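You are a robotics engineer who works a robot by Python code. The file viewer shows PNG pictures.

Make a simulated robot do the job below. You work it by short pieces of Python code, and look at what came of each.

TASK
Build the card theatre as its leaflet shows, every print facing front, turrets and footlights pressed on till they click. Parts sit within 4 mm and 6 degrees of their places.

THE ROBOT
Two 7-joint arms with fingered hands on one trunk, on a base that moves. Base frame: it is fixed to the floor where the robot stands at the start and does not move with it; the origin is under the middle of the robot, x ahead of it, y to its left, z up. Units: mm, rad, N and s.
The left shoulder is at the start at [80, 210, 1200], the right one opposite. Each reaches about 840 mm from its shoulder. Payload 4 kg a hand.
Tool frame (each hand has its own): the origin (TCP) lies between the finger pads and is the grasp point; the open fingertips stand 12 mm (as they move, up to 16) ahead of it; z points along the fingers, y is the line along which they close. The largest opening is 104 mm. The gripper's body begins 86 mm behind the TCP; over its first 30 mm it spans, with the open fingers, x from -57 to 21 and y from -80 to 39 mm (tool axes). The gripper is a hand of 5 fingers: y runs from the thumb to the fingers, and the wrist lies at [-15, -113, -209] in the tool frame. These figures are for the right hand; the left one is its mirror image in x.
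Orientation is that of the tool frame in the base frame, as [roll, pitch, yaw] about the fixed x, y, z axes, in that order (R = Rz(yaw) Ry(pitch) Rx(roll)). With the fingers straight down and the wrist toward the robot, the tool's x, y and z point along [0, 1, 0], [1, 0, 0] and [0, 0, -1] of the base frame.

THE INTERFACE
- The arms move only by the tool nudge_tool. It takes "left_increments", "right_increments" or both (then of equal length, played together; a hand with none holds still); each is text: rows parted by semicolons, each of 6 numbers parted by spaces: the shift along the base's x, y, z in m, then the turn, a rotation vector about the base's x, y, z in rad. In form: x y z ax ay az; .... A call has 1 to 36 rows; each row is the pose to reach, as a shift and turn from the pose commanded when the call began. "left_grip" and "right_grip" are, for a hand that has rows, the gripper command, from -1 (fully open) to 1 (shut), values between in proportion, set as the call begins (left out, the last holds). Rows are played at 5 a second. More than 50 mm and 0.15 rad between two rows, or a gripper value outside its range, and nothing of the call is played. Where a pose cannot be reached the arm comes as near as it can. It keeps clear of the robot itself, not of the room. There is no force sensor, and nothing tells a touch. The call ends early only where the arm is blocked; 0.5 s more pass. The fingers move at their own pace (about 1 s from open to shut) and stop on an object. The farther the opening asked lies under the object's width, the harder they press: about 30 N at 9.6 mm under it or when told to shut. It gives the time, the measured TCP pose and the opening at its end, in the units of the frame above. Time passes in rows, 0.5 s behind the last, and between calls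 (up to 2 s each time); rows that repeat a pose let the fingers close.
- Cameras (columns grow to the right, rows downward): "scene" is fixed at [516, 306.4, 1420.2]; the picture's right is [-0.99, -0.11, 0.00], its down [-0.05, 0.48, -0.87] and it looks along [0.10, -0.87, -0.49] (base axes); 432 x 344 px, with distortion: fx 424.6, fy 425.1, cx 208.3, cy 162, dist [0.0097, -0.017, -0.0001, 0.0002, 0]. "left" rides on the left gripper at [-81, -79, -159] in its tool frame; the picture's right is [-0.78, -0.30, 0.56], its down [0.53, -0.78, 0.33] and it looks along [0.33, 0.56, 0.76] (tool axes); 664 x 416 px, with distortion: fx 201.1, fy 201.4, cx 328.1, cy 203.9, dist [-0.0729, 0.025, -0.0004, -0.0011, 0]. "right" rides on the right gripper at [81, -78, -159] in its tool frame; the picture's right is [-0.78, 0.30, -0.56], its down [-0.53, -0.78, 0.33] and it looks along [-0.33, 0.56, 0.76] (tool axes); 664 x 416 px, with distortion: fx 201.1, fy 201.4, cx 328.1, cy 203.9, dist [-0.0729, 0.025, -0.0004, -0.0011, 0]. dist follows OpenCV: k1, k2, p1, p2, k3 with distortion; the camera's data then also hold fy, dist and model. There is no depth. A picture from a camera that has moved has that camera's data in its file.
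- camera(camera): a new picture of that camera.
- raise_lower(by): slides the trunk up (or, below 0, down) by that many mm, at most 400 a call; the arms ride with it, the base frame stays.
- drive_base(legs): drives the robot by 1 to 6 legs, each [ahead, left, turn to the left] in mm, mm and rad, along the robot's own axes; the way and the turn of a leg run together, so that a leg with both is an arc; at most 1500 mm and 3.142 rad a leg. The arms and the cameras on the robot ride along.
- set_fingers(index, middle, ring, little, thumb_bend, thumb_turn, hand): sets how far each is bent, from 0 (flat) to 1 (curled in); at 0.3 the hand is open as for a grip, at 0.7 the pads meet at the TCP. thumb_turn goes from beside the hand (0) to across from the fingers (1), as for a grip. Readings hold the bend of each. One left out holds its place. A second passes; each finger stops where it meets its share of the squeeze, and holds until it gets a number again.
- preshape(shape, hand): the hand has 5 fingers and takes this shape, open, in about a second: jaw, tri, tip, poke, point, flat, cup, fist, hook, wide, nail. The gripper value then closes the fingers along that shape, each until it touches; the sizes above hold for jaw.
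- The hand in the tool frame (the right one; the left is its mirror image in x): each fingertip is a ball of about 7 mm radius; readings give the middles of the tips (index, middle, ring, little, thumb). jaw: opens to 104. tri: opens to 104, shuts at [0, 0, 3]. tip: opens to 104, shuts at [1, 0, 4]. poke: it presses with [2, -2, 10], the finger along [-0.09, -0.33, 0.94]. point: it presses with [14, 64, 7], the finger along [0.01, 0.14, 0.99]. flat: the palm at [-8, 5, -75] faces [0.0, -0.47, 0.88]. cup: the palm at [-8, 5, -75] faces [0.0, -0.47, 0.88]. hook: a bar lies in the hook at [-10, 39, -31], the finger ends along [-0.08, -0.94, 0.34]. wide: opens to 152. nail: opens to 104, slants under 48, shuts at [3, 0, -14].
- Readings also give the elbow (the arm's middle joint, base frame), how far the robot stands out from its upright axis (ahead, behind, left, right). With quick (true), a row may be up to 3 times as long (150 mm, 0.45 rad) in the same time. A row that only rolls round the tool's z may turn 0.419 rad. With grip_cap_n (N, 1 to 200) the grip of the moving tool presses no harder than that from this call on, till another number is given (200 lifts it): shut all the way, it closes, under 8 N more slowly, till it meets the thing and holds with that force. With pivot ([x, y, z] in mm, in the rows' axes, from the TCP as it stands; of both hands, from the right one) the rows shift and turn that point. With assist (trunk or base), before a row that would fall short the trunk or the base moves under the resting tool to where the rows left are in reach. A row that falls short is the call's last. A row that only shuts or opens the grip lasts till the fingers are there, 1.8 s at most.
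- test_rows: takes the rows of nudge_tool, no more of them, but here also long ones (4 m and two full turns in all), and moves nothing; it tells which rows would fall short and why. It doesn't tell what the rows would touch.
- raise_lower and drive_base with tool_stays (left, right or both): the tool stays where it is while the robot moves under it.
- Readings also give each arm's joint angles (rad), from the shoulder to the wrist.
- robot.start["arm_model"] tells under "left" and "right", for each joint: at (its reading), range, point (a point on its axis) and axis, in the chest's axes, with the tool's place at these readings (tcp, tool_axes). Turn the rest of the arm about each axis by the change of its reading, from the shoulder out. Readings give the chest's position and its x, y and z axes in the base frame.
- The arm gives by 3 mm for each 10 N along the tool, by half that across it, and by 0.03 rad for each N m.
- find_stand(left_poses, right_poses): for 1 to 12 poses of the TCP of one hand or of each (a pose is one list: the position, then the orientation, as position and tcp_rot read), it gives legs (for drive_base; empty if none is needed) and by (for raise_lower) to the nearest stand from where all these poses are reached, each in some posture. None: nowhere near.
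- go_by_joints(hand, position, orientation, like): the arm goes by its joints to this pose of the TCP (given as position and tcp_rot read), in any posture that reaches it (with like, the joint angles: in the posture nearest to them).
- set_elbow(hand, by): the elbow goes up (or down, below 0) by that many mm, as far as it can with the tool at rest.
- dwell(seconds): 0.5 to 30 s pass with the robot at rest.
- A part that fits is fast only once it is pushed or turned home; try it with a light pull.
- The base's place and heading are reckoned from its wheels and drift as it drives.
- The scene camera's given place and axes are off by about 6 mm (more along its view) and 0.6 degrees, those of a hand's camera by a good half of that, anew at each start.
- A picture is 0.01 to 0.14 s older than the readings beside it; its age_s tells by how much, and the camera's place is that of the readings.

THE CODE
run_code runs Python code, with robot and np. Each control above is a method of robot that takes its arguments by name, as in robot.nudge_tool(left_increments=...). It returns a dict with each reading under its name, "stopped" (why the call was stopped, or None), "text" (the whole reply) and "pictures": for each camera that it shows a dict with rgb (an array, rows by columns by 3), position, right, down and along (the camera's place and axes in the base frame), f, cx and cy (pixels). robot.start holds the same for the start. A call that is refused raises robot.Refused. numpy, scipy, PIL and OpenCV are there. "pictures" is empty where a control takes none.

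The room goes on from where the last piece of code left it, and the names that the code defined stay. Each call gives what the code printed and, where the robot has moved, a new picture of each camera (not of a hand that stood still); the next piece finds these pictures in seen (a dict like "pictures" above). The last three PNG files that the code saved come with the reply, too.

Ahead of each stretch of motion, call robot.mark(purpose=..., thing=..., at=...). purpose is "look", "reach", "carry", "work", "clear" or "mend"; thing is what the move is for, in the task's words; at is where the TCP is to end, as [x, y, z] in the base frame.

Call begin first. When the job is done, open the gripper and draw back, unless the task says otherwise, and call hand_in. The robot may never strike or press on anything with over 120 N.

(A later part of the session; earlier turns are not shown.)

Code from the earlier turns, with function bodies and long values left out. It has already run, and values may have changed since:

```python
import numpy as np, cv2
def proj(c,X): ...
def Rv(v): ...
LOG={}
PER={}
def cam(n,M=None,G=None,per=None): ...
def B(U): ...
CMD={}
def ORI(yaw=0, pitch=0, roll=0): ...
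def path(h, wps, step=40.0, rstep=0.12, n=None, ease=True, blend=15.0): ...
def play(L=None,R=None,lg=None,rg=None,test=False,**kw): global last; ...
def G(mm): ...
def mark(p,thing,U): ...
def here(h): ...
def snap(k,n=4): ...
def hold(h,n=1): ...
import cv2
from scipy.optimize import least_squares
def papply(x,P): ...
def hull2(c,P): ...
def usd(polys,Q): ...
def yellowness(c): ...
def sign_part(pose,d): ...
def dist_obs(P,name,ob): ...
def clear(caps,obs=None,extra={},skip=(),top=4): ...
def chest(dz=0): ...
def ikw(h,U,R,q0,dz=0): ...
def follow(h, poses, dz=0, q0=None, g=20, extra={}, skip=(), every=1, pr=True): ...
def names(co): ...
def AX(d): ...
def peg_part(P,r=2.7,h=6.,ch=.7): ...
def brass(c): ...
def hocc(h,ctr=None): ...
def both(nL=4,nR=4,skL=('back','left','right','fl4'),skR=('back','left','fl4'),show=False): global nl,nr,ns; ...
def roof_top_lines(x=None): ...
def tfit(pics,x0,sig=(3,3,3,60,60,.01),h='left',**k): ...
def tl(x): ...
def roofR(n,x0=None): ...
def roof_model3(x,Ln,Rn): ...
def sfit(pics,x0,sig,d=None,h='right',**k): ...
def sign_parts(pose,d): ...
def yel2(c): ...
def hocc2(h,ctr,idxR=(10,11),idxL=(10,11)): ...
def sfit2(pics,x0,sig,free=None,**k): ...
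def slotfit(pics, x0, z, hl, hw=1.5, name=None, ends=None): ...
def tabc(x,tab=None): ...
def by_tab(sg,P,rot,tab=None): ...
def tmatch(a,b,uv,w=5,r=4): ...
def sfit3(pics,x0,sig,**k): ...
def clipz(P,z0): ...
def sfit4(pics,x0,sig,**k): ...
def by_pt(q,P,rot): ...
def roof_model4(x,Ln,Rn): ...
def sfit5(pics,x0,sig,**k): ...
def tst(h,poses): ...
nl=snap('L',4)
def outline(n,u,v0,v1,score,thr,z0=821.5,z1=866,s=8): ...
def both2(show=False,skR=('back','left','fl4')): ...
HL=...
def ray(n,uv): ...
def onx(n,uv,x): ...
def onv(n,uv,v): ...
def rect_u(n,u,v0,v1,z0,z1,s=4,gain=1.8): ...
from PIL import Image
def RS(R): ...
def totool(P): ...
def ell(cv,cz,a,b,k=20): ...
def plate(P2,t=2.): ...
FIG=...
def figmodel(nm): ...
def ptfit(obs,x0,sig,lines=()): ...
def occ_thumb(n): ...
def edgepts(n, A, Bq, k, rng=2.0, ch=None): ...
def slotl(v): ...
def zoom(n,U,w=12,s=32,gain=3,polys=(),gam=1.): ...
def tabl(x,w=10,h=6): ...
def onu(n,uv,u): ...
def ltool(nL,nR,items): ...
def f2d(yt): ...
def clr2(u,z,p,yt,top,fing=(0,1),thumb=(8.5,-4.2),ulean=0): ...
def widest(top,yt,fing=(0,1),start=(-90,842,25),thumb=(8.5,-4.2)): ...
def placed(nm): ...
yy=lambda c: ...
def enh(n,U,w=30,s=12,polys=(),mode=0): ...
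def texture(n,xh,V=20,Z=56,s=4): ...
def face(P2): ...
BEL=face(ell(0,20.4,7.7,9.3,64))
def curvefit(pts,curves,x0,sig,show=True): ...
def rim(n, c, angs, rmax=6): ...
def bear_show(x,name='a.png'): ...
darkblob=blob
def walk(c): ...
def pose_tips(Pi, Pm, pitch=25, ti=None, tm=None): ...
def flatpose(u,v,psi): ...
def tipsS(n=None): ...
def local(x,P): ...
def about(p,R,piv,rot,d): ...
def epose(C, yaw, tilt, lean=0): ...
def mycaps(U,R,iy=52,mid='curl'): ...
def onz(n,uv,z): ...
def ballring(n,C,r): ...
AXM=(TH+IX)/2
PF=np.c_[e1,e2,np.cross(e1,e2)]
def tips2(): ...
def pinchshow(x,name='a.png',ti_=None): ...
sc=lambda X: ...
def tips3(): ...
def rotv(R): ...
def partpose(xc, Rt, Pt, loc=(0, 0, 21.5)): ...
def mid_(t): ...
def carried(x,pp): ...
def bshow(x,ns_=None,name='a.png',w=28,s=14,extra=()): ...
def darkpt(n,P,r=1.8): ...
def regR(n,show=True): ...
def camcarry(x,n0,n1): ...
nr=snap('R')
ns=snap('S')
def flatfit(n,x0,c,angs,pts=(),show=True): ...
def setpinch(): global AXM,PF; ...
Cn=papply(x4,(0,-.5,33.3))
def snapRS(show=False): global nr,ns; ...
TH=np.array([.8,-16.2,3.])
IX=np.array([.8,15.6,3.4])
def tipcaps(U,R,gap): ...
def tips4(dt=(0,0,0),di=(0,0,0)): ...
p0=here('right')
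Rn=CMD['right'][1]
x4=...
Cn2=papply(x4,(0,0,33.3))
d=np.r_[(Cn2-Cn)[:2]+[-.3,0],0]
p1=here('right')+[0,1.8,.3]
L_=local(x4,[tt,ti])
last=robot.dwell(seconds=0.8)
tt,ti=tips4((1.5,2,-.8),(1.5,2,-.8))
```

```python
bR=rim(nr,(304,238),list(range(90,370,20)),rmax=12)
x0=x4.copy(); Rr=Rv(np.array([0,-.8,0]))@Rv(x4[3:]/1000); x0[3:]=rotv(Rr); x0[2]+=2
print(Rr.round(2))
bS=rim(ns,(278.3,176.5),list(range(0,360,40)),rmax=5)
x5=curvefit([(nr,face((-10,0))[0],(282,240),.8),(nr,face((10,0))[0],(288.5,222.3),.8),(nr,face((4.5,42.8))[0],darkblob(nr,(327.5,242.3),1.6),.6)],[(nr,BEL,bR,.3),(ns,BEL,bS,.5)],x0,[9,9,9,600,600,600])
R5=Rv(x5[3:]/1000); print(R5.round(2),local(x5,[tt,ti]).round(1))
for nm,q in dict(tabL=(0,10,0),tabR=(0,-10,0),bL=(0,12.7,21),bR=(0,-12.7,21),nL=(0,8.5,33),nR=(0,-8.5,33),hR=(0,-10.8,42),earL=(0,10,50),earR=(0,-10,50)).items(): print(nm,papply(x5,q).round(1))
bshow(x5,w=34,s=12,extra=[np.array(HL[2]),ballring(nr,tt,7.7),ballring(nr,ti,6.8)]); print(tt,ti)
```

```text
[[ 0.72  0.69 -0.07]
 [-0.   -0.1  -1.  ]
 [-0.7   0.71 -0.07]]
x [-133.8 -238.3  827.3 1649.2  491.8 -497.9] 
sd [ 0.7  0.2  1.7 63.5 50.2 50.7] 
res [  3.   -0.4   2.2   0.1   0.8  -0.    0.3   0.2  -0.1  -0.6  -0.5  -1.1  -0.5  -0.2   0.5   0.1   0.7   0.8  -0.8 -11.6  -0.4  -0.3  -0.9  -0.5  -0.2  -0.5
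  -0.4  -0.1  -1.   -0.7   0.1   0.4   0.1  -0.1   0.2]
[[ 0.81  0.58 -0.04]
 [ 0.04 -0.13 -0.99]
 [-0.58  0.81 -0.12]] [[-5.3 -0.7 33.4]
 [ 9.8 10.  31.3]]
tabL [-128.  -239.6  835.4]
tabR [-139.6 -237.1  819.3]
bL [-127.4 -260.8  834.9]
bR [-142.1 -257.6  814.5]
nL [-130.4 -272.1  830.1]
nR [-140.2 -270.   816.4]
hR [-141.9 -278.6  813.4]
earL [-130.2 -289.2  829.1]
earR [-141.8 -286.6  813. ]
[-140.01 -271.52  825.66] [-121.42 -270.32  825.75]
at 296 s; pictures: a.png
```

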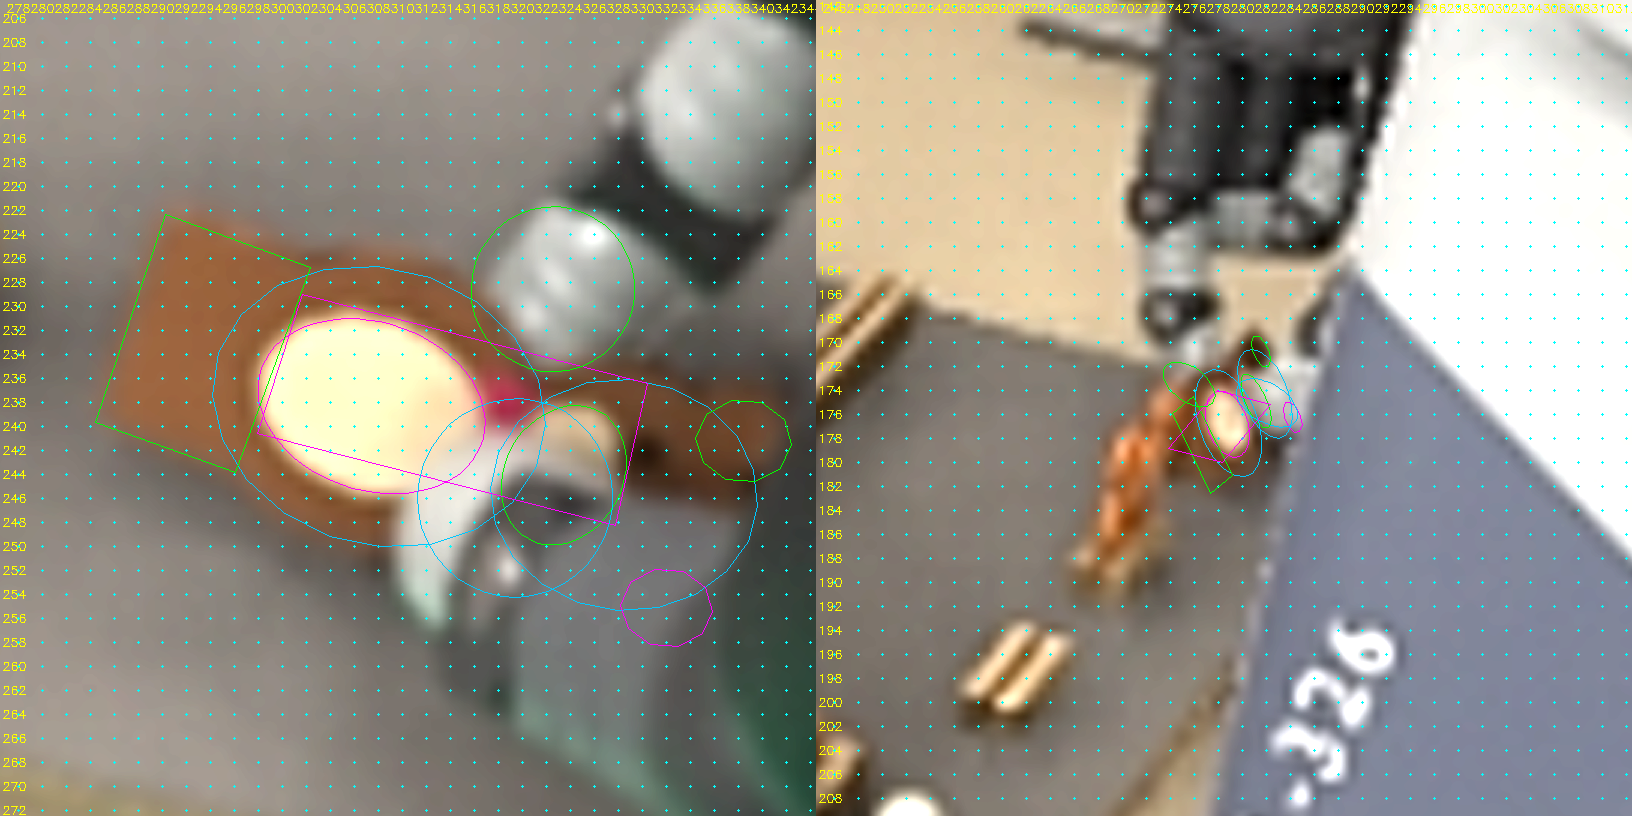

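```python
p0=here('right'); Rn=CMD['right'][1]
mark('mend','bear figure',p0+[-7.5,0,4.3])
last=play(R=[(B(p0+d),Rn) for d in np.array([[-.3,0,2],[-2.8,0,3.6],[-5.3,0,4.3],[-7.5,0,4.3],[-7.5,0,4.3]])]); print(last['clock'],last['right_fingertips'],last['right_finger_gap'])
snapRS(); tt,ti=tips4((1.5,2,-.8),(1.5,2,-.8)); print(tt,ti)
bshow(x5,w=34,s=12,extra=[np.array(HL[2]),ballring(nr,tt,7.7),ballring(nr,ti,6.8)])
```

```text
t 297.6 chest z 1289.4
right at [-138.11 -274.2   829.1 ] off [0.72 0.77 2.59] rot off [-2.9  -2.43 -1.39] gap 6.3 q [-1.   -0.93  0.81  1.76  1.35 -0.44 -0.15] elb [-543. -411. 1118.]
297.6 [[1.4, 10.4, 4.1], [-7.9, -2.4, -56.9], [-24.8, -4.3, -64.3], [-37.2, -6.1, -69.0], [1.5, -4.5, 0.7]] 6.3
pic R134
pic S94
[-140.04 -270.5   830.13] [-125.03 -270.32  827.27]
at 298 s; pictures: scene, right, a.png
```

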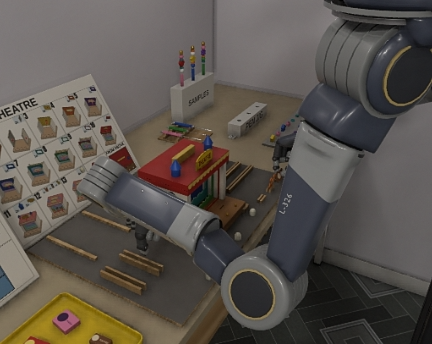

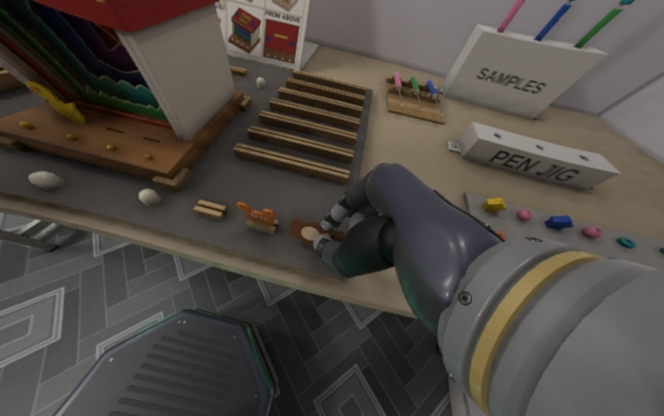

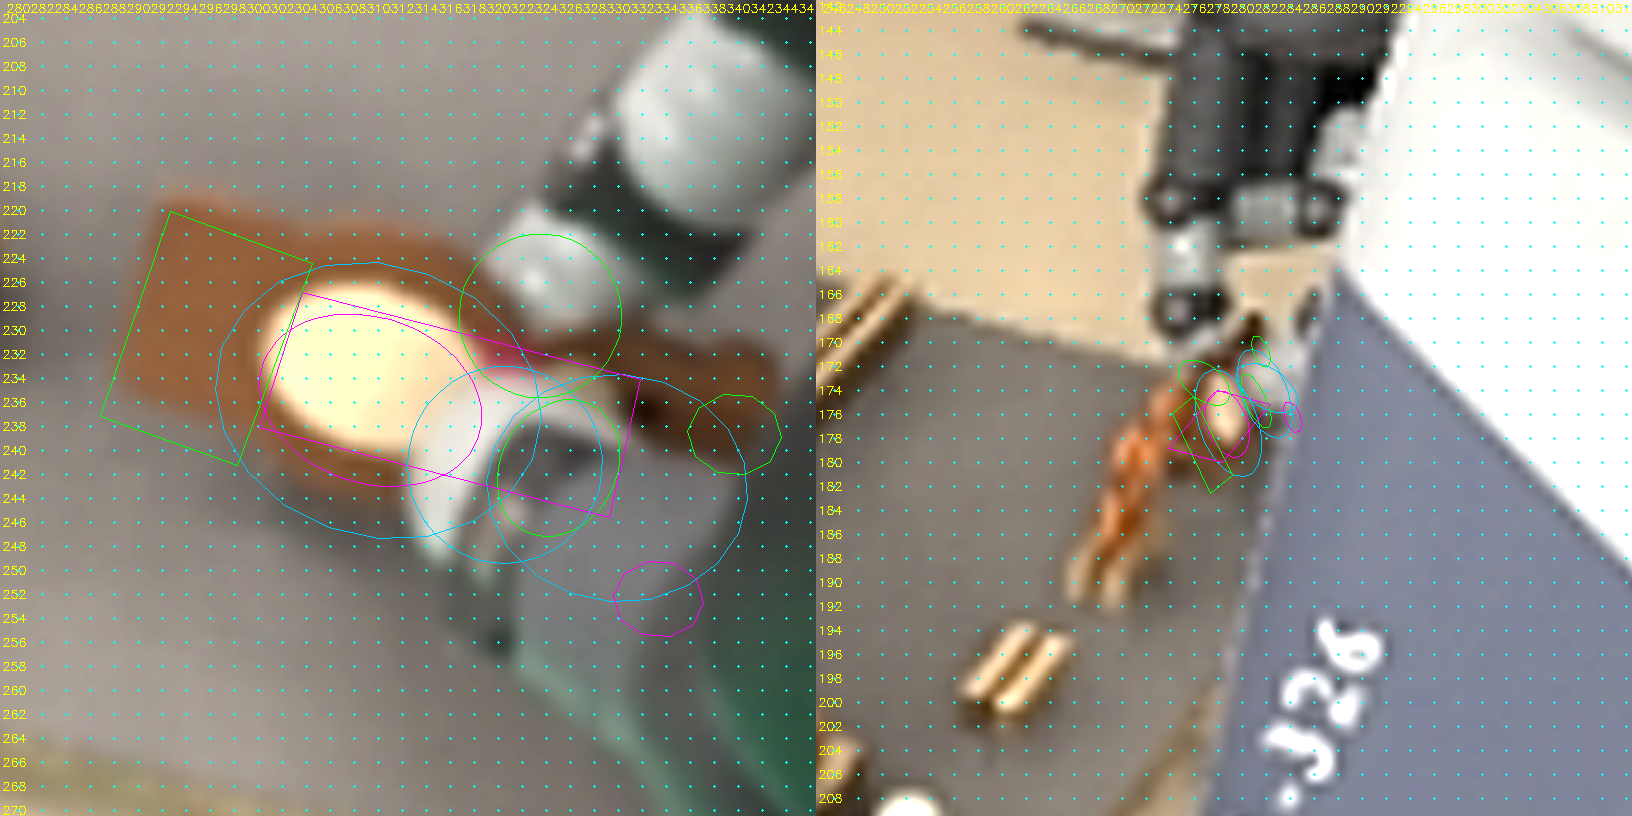

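```python
bR=rim(nr,(306,232),list(range(80,370,20)),rmax=12)
bS=rim(ns,(278.3,175.5),list(range(0,360,40)),rmax=5)
x0=x5.copy(); x0[2]+=3
def f_extra(x): return None
def fit_pinched(x0,pts,curves,tt,ti):
    x0=np.array(x0,float); sig=np.array([9,9,9,600,600,600.])
    def f(x):
        r=[(proj(cam(n),B(papply(x,P)))-np.array(uv))/s for n,P,uv,s in pts]
        for n,C,uv,s in curves: r.append(usd([hull2(cam(n),papply(x,C))],np.atleast_2d(np.array(uv,float)))/s)
        L=local(x,[tt,ti]); r.append([(L[0,0]+L[1,0])/1.])
        return np.concatenate(r+[(x-x0)/sig])
    s=least_squares(f,x0,x_scale=sig,loss='soft_l1'); print('x',s.x.round(1),'\nsd',np.sqrt(np.diag(np.linalg.inv(s.jac.T@s.jac))).round(1),'\nres',s.fun.round(1)); return s.x
x6=fit_pinched(x0,[(nr,face((-10,0))[0],(286,233.3),1),(nr,face((10,0))[0],(292.5,218),1),(nr,face((4.5,42.8))[0],darkblob(nr,(331.7,236.5),1.6),.5)],[(nr,BEL,bR,.3),(ns,BEL,bS,.5)],tt,ti)
R6=Rv(x6[3:]/1000); print(R6.round(2),local(x6,[tt,ti]).round(1))
for nm,q in dict(tabL=(0,10,0),tabR=(0,-10,0),bL=(0,12.7,21),bR=(0,-12.7,21),hR=(0,-10.8,42),earL=(0,10,50),earR=(0,-10,50)).items(): print(nm,papply(x6,q).round(1))
bshow(x6,w=34,s=12,extra=[np.array(HL[2]),ballring(nr,tt,7.7),ballring(nr,ti,6.8)])
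```

```text
x [-133.4 -238.5  832.1 1708.4  418.4 -366.1] 
sd [ 0.7  0.2  1.5 50.4 33.8 39.7] 
res [  1.    0.8   0.4   0.2   1.1   1.5   0.6   0.3  -0.   -0.3  -0.7  -0.7  -0.9  -0.1   0.1   0.4   0.6   0.8   0.   -1.3 -13.7  -0.3  -0.1  -0.6  -0.   -0.3
  -0.5  -0.8   0.1  -0.9  -0.    0.   -0.    0.2   0.1  -0.1   0.2]
[[ 0.88  0.47 -0.01]
 [ 0.07 -0.16 -0.98]
 [-0.46  0.87 -0.17]] [[-7.3  0.2 31.9]
 [ 7.3  4.8 32.1]]
tabL [-128.7 -240.   840.7]
tabR [-138.1 -236.9  823.4]
bL [-127.6 -261.2  839.5]
bR [-139.6 -257.1  817.4]
hR [-138.9 -278.1  815.4]
earL [-129.2 -289.3  832.1]
earR [-138.6 -286.1  814.7]
at 298 s; pictures: a.png
```

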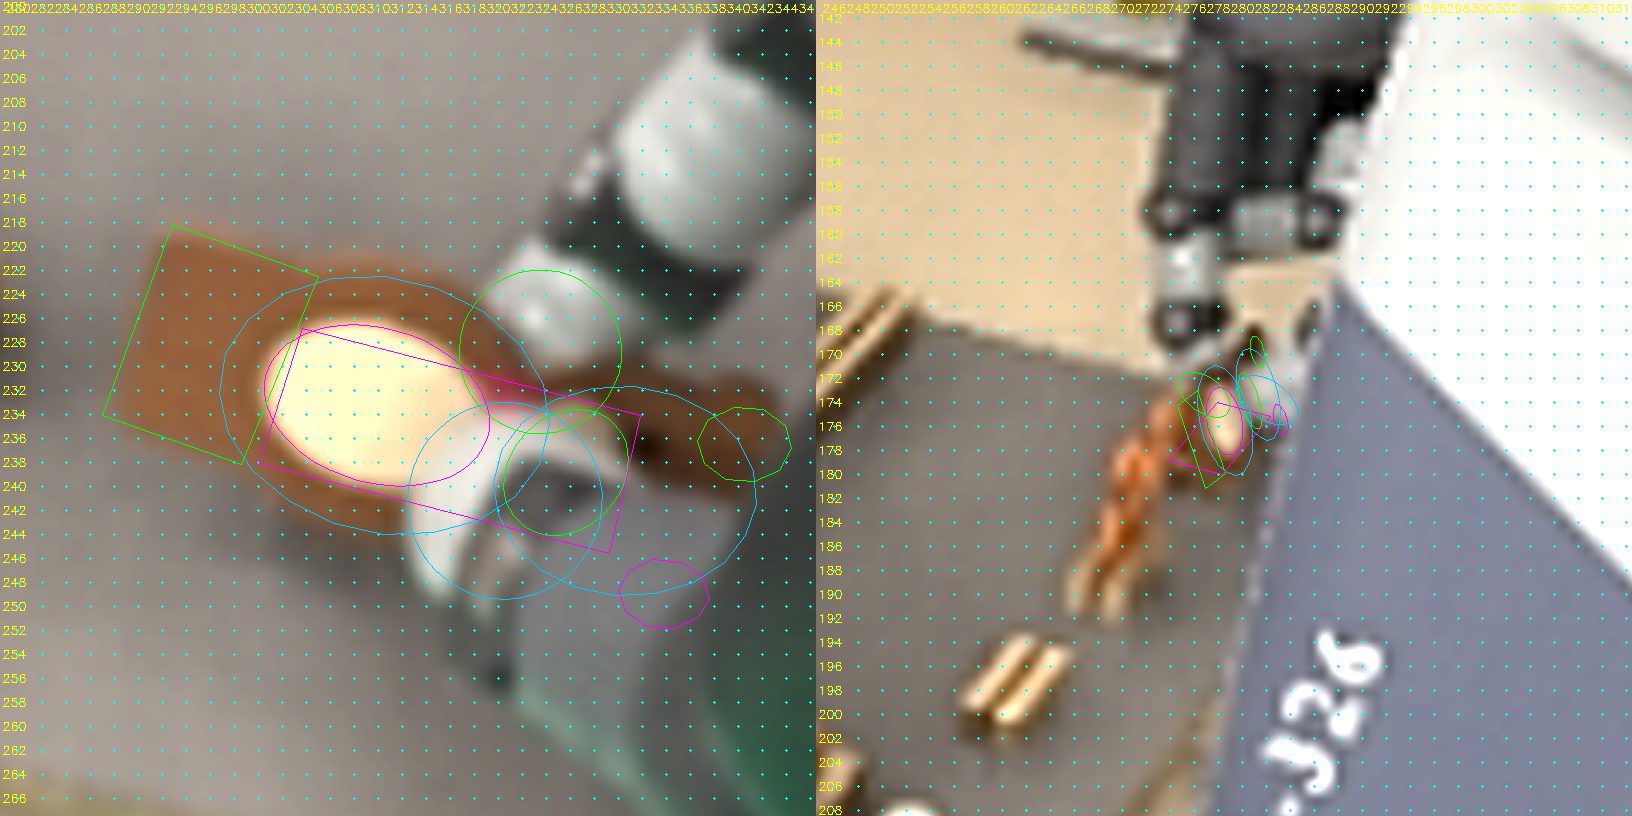

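```python
import inspect
print(nl,nr,ns)
nr0=nr
snapRS()
nl_old=nl
nl=snap('L'); PER[nl]=PER[nl_old].copy()
print(nl,nr,ns)
Image.fromarray(cv2.resize(enh(LOG[nr]['rgb']) if False else LOG[nr]['rgb'],None,fx=2.5,fy=2.5,interpolation=cv2.INTER_CUBIC)).save('a.png')
Image.fromarray(cv2.resize(LOG[ns]['rgb'],None,fx=3.5,fy=3.5,interpolation=cv2.INTER_CUBIC)).save('b.png')
Image.fromarray(cv2.resize(LOG[nl]['rgb'],None,fx=2.5,fy=2.5,interpolation=cv2.INTER_CUBIC)).save('c.png')
print(last.keys())
print({k:v for k,v in last.items() if k not in('pictures','text')})
```

```text
L124 R134 S94
pic R135
pic S95
pic L125
L125 R135 S95
dict_keys(['stopped', 'text', 'clock', 'left_position', 'left_tcp_rot', 'left_finger_gap', 'left_shape', 'left_bend', 'left_fingertips', 'left_joint angles', 'left_elbow', 'right_position', 'right_tcp_rot', 'right_finger_gap', 'right_shape', 'right_bend', 'right_fingertips', 'right_joint angles', 'right_elbow', "right joints allow a turn about the tool's z of", 'trunk travel left (down, up)', 'robot x, y, heading', 'stands out', 'chest position', 'chest axes', 'pictures'])
{'stopped': None, 'clock': 297.6, 'left_position': [702.6, -373.4, 850.9], 'left_tcp_rot': [-3.14, 0.003, -0.159], 'left_finger_gap': 31.7, 'left_shape': 'tri', 'left_bend': [0.59, 0.59, 0.95, 0.96, 0.57, 1.0], 'left_fingertips': [[-8.2, 22.3, 4.4], [7.6, 22.6, 4.3], [24.7, -7.1, -55.3], [35.9, -8.3, -62.3], [-0.7, -23.0, 3.2]], 'left_joint angles': [0.874, 0.469, -0.986, 1.395, 0.995, -1.433, -1.229], 'left_elbow': [481.1, -110.3, 1018.3], 'right_position': [409.7, -726.8, 829.1], 'right_tcp_rot': [3.126, -0.486, 1.066], 'right_finger_gap': 6.3, 'right_shape': 'tip', 'right_bend': [0.66, 1.0, 1.0, 1.0, 0.67, 1.0], 'right_fingertips': [[1.4, 10.4, 4.1], [-7.9, -2.4, -56.9], [-24.8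, -4.3, -64.3], [-37.2, -6.1, -69.0], [1.5, -4.5, 0.7]], 'right_joint angles': [-1.0, -0.927, 0.815, 1.758, 1.346, -0.443, -0.152], 'right_elbow': [-15.6, -685.1, 1117.8], "right joints allow a turn about the tool's z of": [0.0, 0.0], 'trunk travel left (down, up)': [-665.0, 175.0], 'robot x, y, heading': [213.5, -337.9, -0.42], 'stands out': [526.0, 270.0, 378.0, 477.0], 'chest position': [217.0, -340.9, 1289.4], 'chest axes': [[0.9125, -0.409, -0.0023], [0.4091, 0.9125, 0.0001], [0.002, -0.001, 1.0]]}
at 298 s; pictures: a.png, b.png, c.png
```

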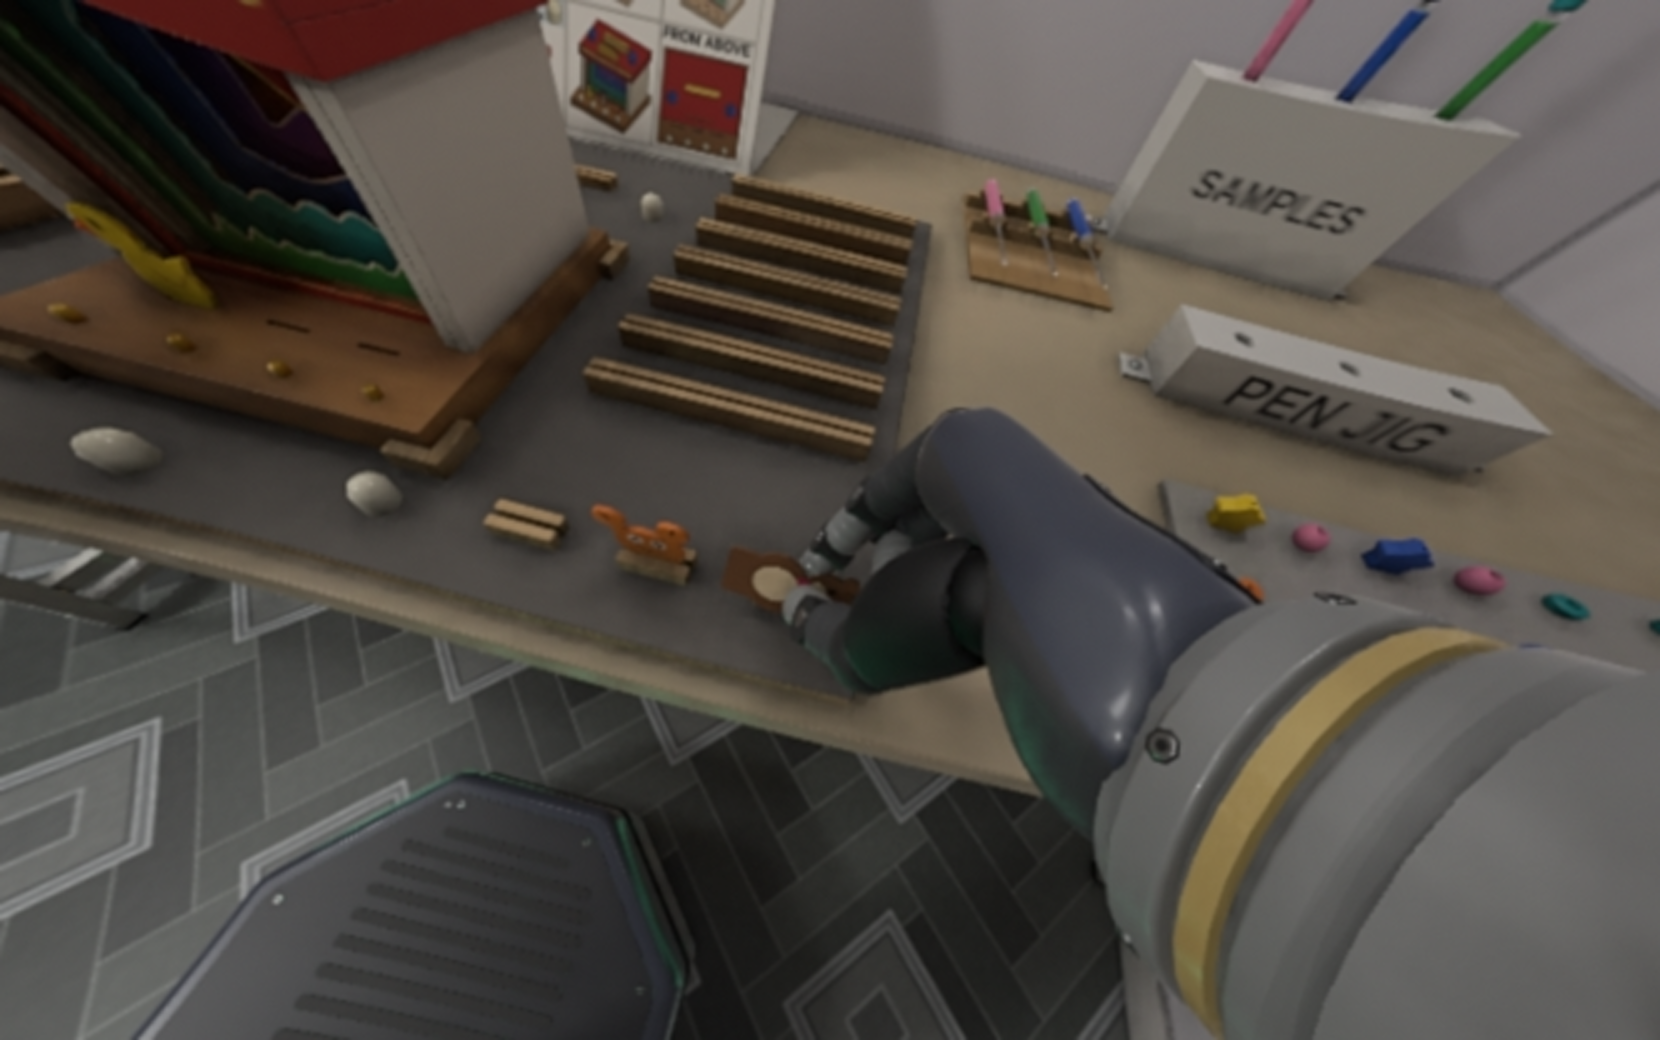

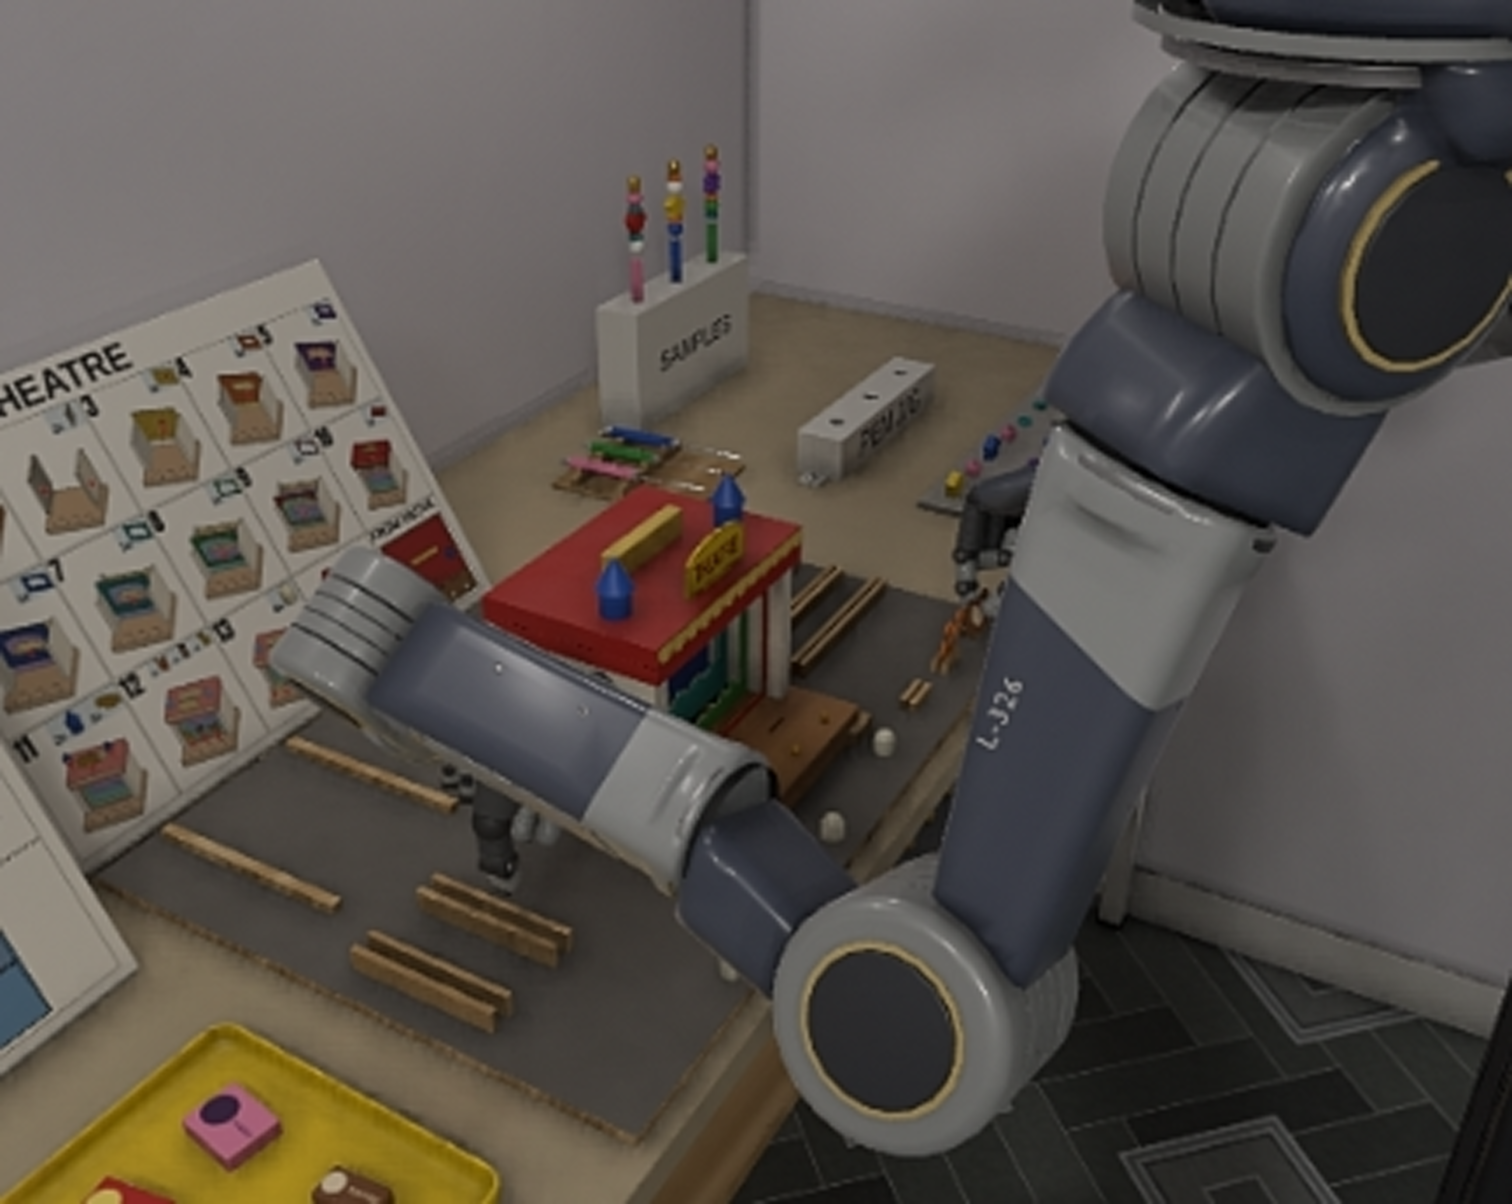

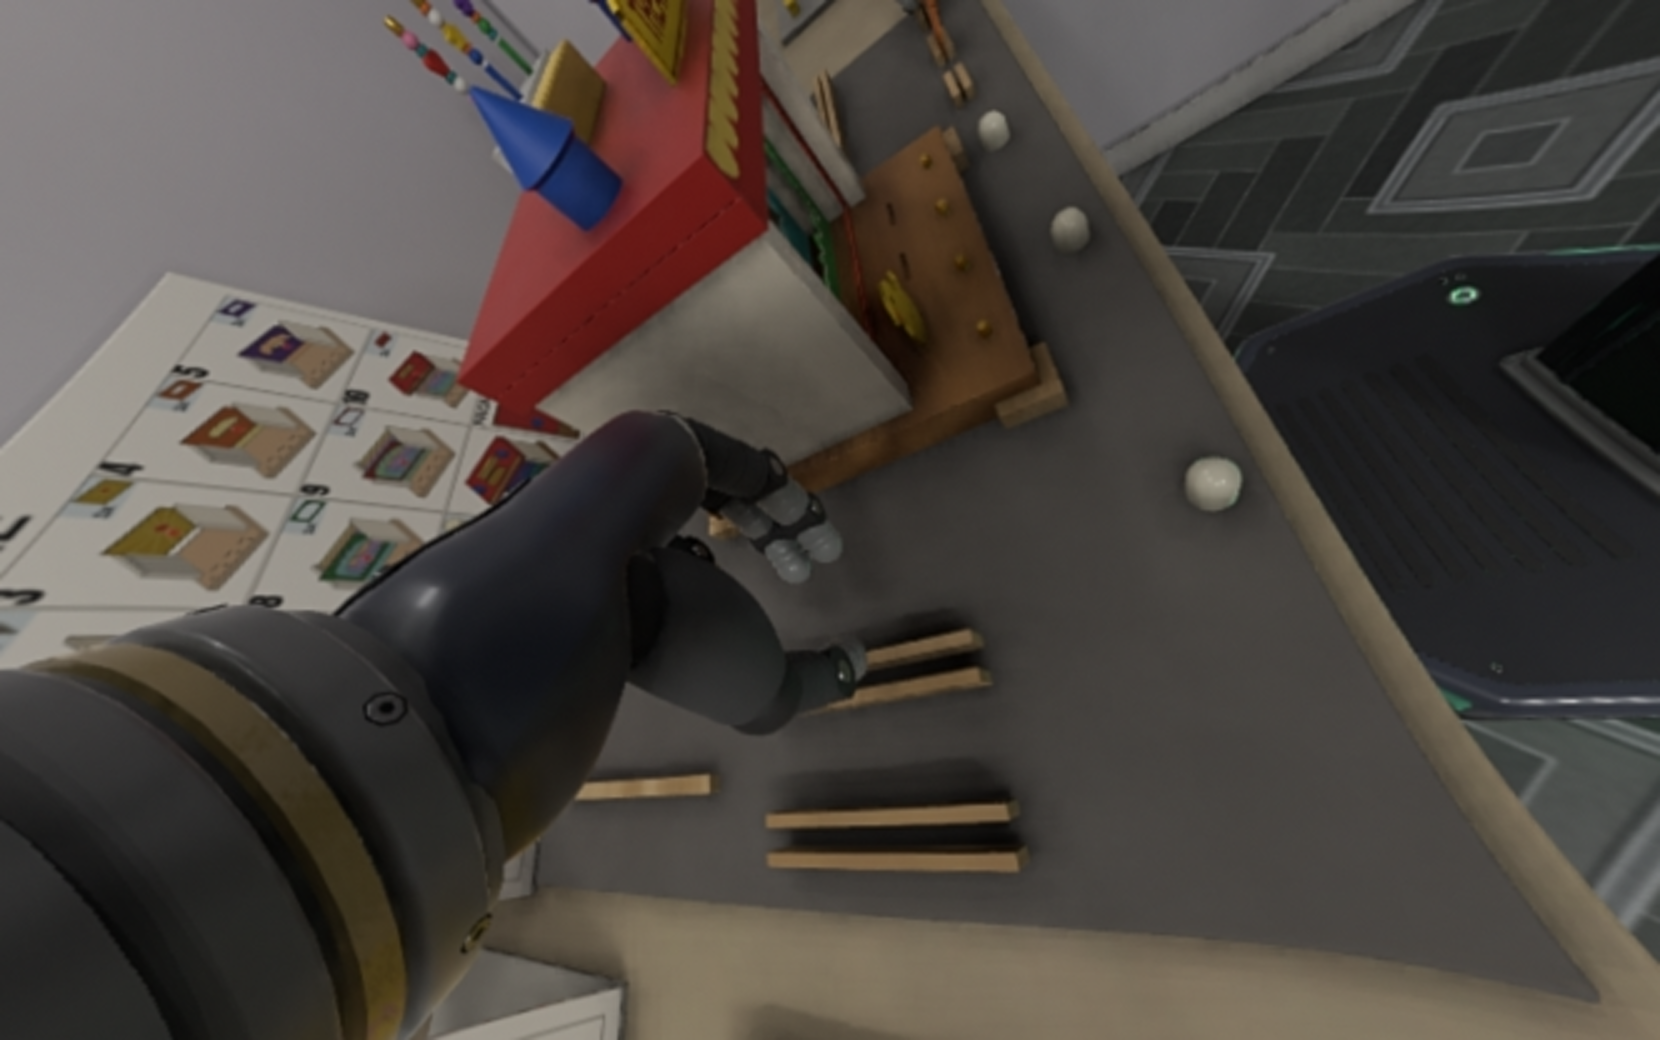

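```python
print(x6)
bshow(x6,name='a.png',w=32,s=14)
Image.fromarray(zoom(nr,papply(x6,(0,0,28)),w=36,s=18,gain=2.4)).save('b.png')
print(FIG['bear'])
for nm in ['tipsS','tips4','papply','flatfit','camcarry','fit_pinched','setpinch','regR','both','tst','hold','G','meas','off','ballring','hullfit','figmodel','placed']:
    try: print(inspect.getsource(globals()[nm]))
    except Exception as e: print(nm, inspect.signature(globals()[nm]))
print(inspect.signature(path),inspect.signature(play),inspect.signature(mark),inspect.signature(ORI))
print(TH,IX,AXM,PF)
```

```text
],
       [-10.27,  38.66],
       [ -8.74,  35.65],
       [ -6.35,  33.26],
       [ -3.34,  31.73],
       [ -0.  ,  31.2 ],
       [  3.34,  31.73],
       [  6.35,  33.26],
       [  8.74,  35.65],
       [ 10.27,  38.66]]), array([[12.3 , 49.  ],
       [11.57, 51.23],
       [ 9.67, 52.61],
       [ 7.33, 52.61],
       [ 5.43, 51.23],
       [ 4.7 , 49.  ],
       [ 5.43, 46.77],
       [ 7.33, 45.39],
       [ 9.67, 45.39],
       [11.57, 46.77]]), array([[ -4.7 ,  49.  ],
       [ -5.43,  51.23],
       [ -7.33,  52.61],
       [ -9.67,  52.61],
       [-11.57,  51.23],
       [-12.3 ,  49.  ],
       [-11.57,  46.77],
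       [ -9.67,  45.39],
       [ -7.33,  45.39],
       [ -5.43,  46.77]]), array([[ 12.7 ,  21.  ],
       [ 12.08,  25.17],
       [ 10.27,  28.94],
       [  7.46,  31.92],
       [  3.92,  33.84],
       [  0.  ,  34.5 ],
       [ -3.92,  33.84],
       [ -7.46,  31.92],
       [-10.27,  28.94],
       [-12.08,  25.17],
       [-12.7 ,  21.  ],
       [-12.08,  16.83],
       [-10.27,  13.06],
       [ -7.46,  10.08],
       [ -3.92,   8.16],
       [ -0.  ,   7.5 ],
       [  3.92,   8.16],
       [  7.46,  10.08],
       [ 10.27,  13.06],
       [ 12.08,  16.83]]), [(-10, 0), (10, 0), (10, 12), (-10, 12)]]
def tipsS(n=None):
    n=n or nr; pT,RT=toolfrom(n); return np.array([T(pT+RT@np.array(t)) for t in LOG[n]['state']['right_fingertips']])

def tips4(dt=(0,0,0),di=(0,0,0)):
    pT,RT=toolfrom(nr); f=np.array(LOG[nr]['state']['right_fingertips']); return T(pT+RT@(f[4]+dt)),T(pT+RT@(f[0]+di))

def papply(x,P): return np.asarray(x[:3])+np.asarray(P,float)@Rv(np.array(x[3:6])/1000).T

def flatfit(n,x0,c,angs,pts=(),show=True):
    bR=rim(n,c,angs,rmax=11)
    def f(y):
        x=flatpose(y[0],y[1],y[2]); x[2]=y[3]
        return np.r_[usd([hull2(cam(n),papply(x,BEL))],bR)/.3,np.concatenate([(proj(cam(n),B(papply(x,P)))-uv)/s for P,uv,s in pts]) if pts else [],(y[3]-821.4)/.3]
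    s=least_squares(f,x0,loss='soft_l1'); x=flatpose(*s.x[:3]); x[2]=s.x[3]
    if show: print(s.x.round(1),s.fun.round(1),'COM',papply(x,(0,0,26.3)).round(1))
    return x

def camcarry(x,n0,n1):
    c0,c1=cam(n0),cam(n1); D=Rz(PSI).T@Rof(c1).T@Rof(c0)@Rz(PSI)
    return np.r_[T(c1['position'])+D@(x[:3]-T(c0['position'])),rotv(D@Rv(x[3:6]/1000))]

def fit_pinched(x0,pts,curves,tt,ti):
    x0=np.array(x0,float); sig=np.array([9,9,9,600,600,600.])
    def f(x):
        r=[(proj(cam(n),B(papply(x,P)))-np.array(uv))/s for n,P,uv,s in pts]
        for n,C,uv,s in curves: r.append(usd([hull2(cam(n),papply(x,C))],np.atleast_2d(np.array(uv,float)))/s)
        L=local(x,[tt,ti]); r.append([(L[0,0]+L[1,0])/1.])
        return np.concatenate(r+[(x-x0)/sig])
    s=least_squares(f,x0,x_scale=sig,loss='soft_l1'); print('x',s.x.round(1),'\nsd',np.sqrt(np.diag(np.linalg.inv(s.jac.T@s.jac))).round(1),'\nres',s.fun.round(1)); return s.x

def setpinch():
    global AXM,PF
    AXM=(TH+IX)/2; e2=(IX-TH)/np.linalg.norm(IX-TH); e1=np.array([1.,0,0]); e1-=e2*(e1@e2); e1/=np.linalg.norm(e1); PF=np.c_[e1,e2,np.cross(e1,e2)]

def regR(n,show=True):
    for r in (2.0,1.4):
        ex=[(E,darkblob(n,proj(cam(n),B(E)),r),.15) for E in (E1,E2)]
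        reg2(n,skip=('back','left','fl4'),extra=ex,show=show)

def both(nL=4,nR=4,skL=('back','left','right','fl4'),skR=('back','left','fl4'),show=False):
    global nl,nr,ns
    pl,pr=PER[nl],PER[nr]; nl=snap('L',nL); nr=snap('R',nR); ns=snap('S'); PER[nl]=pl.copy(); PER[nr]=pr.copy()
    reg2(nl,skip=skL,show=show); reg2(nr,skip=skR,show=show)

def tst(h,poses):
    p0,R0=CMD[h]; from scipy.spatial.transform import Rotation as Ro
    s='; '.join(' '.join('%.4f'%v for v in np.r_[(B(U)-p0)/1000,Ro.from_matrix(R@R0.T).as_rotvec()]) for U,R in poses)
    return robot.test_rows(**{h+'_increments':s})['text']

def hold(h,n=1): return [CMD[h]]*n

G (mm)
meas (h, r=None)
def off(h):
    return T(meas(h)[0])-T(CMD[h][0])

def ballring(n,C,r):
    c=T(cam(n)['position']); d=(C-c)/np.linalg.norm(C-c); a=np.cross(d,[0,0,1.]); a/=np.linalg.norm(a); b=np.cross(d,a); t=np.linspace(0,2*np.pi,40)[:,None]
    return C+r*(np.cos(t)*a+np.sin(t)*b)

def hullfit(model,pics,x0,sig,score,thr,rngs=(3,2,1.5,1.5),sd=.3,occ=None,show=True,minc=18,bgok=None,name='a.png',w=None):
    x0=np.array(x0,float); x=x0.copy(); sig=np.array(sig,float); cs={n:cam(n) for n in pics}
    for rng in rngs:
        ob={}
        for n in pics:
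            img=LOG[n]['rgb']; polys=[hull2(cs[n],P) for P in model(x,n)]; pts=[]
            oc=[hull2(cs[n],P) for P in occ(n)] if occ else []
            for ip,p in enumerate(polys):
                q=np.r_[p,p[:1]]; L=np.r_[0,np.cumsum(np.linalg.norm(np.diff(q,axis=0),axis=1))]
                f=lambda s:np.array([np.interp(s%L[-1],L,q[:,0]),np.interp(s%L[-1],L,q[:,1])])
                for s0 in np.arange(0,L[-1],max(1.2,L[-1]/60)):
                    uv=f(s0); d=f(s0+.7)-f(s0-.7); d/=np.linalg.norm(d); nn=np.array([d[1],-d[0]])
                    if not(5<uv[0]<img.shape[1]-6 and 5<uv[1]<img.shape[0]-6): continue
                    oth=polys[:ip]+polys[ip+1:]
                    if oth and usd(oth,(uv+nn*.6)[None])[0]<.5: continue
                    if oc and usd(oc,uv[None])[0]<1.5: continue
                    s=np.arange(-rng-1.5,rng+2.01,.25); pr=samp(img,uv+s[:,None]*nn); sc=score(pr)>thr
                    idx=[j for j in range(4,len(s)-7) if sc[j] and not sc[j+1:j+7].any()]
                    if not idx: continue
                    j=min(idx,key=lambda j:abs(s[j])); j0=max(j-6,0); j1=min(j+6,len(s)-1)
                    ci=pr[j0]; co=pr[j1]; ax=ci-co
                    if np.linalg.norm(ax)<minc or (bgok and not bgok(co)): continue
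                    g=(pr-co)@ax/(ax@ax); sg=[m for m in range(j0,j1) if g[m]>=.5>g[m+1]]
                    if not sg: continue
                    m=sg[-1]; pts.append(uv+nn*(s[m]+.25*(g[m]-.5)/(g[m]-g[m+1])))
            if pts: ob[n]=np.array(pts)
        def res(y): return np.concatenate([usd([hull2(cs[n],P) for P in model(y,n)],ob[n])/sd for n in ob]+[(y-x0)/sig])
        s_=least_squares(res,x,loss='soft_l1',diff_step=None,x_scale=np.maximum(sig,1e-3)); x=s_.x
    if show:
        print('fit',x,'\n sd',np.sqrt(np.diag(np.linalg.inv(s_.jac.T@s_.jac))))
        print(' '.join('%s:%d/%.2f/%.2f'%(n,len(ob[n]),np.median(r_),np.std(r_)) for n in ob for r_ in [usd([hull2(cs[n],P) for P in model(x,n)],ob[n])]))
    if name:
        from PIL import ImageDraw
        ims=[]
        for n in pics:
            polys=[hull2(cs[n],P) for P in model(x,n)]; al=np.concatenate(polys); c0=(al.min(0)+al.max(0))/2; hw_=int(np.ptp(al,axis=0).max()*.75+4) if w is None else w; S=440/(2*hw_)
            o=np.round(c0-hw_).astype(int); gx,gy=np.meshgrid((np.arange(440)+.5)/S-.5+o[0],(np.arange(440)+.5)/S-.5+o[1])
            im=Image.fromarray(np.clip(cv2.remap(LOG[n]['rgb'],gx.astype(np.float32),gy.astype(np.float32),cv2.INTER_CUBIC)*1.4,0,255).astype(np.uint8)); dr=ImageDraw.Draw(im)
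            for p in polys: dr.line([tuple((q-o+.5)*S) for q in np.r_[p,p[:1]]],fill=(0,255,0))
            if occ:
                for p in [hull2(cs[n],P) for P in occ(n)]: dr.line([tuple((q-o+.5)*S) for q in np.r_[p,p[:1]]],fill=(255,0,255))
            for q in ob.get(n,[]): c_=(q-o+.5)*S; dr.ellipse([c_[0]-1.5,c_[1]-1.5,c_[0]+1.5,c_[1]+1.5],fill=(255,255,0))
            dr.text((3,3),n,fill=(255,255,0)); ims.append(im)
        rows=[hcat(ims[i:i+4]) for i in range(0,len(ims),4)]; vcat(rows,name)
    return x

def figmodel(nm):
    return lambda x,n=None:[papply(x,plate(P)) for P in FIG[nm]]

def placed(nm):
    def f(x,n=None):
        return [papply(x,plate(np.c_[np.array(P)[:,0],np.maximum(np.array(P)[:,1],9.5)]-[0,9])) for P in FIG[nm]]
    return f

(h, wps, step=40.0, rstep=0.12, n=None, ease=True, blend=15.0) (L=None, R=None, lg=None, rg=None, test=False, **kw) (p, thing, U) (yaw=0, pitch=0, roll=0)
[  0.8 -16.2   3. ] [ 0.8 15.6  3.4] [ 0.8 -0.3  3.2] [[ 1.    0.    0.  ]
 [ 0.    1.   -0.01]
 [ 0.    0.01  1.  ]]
at 298 s; pictures: a.png, b.png
```

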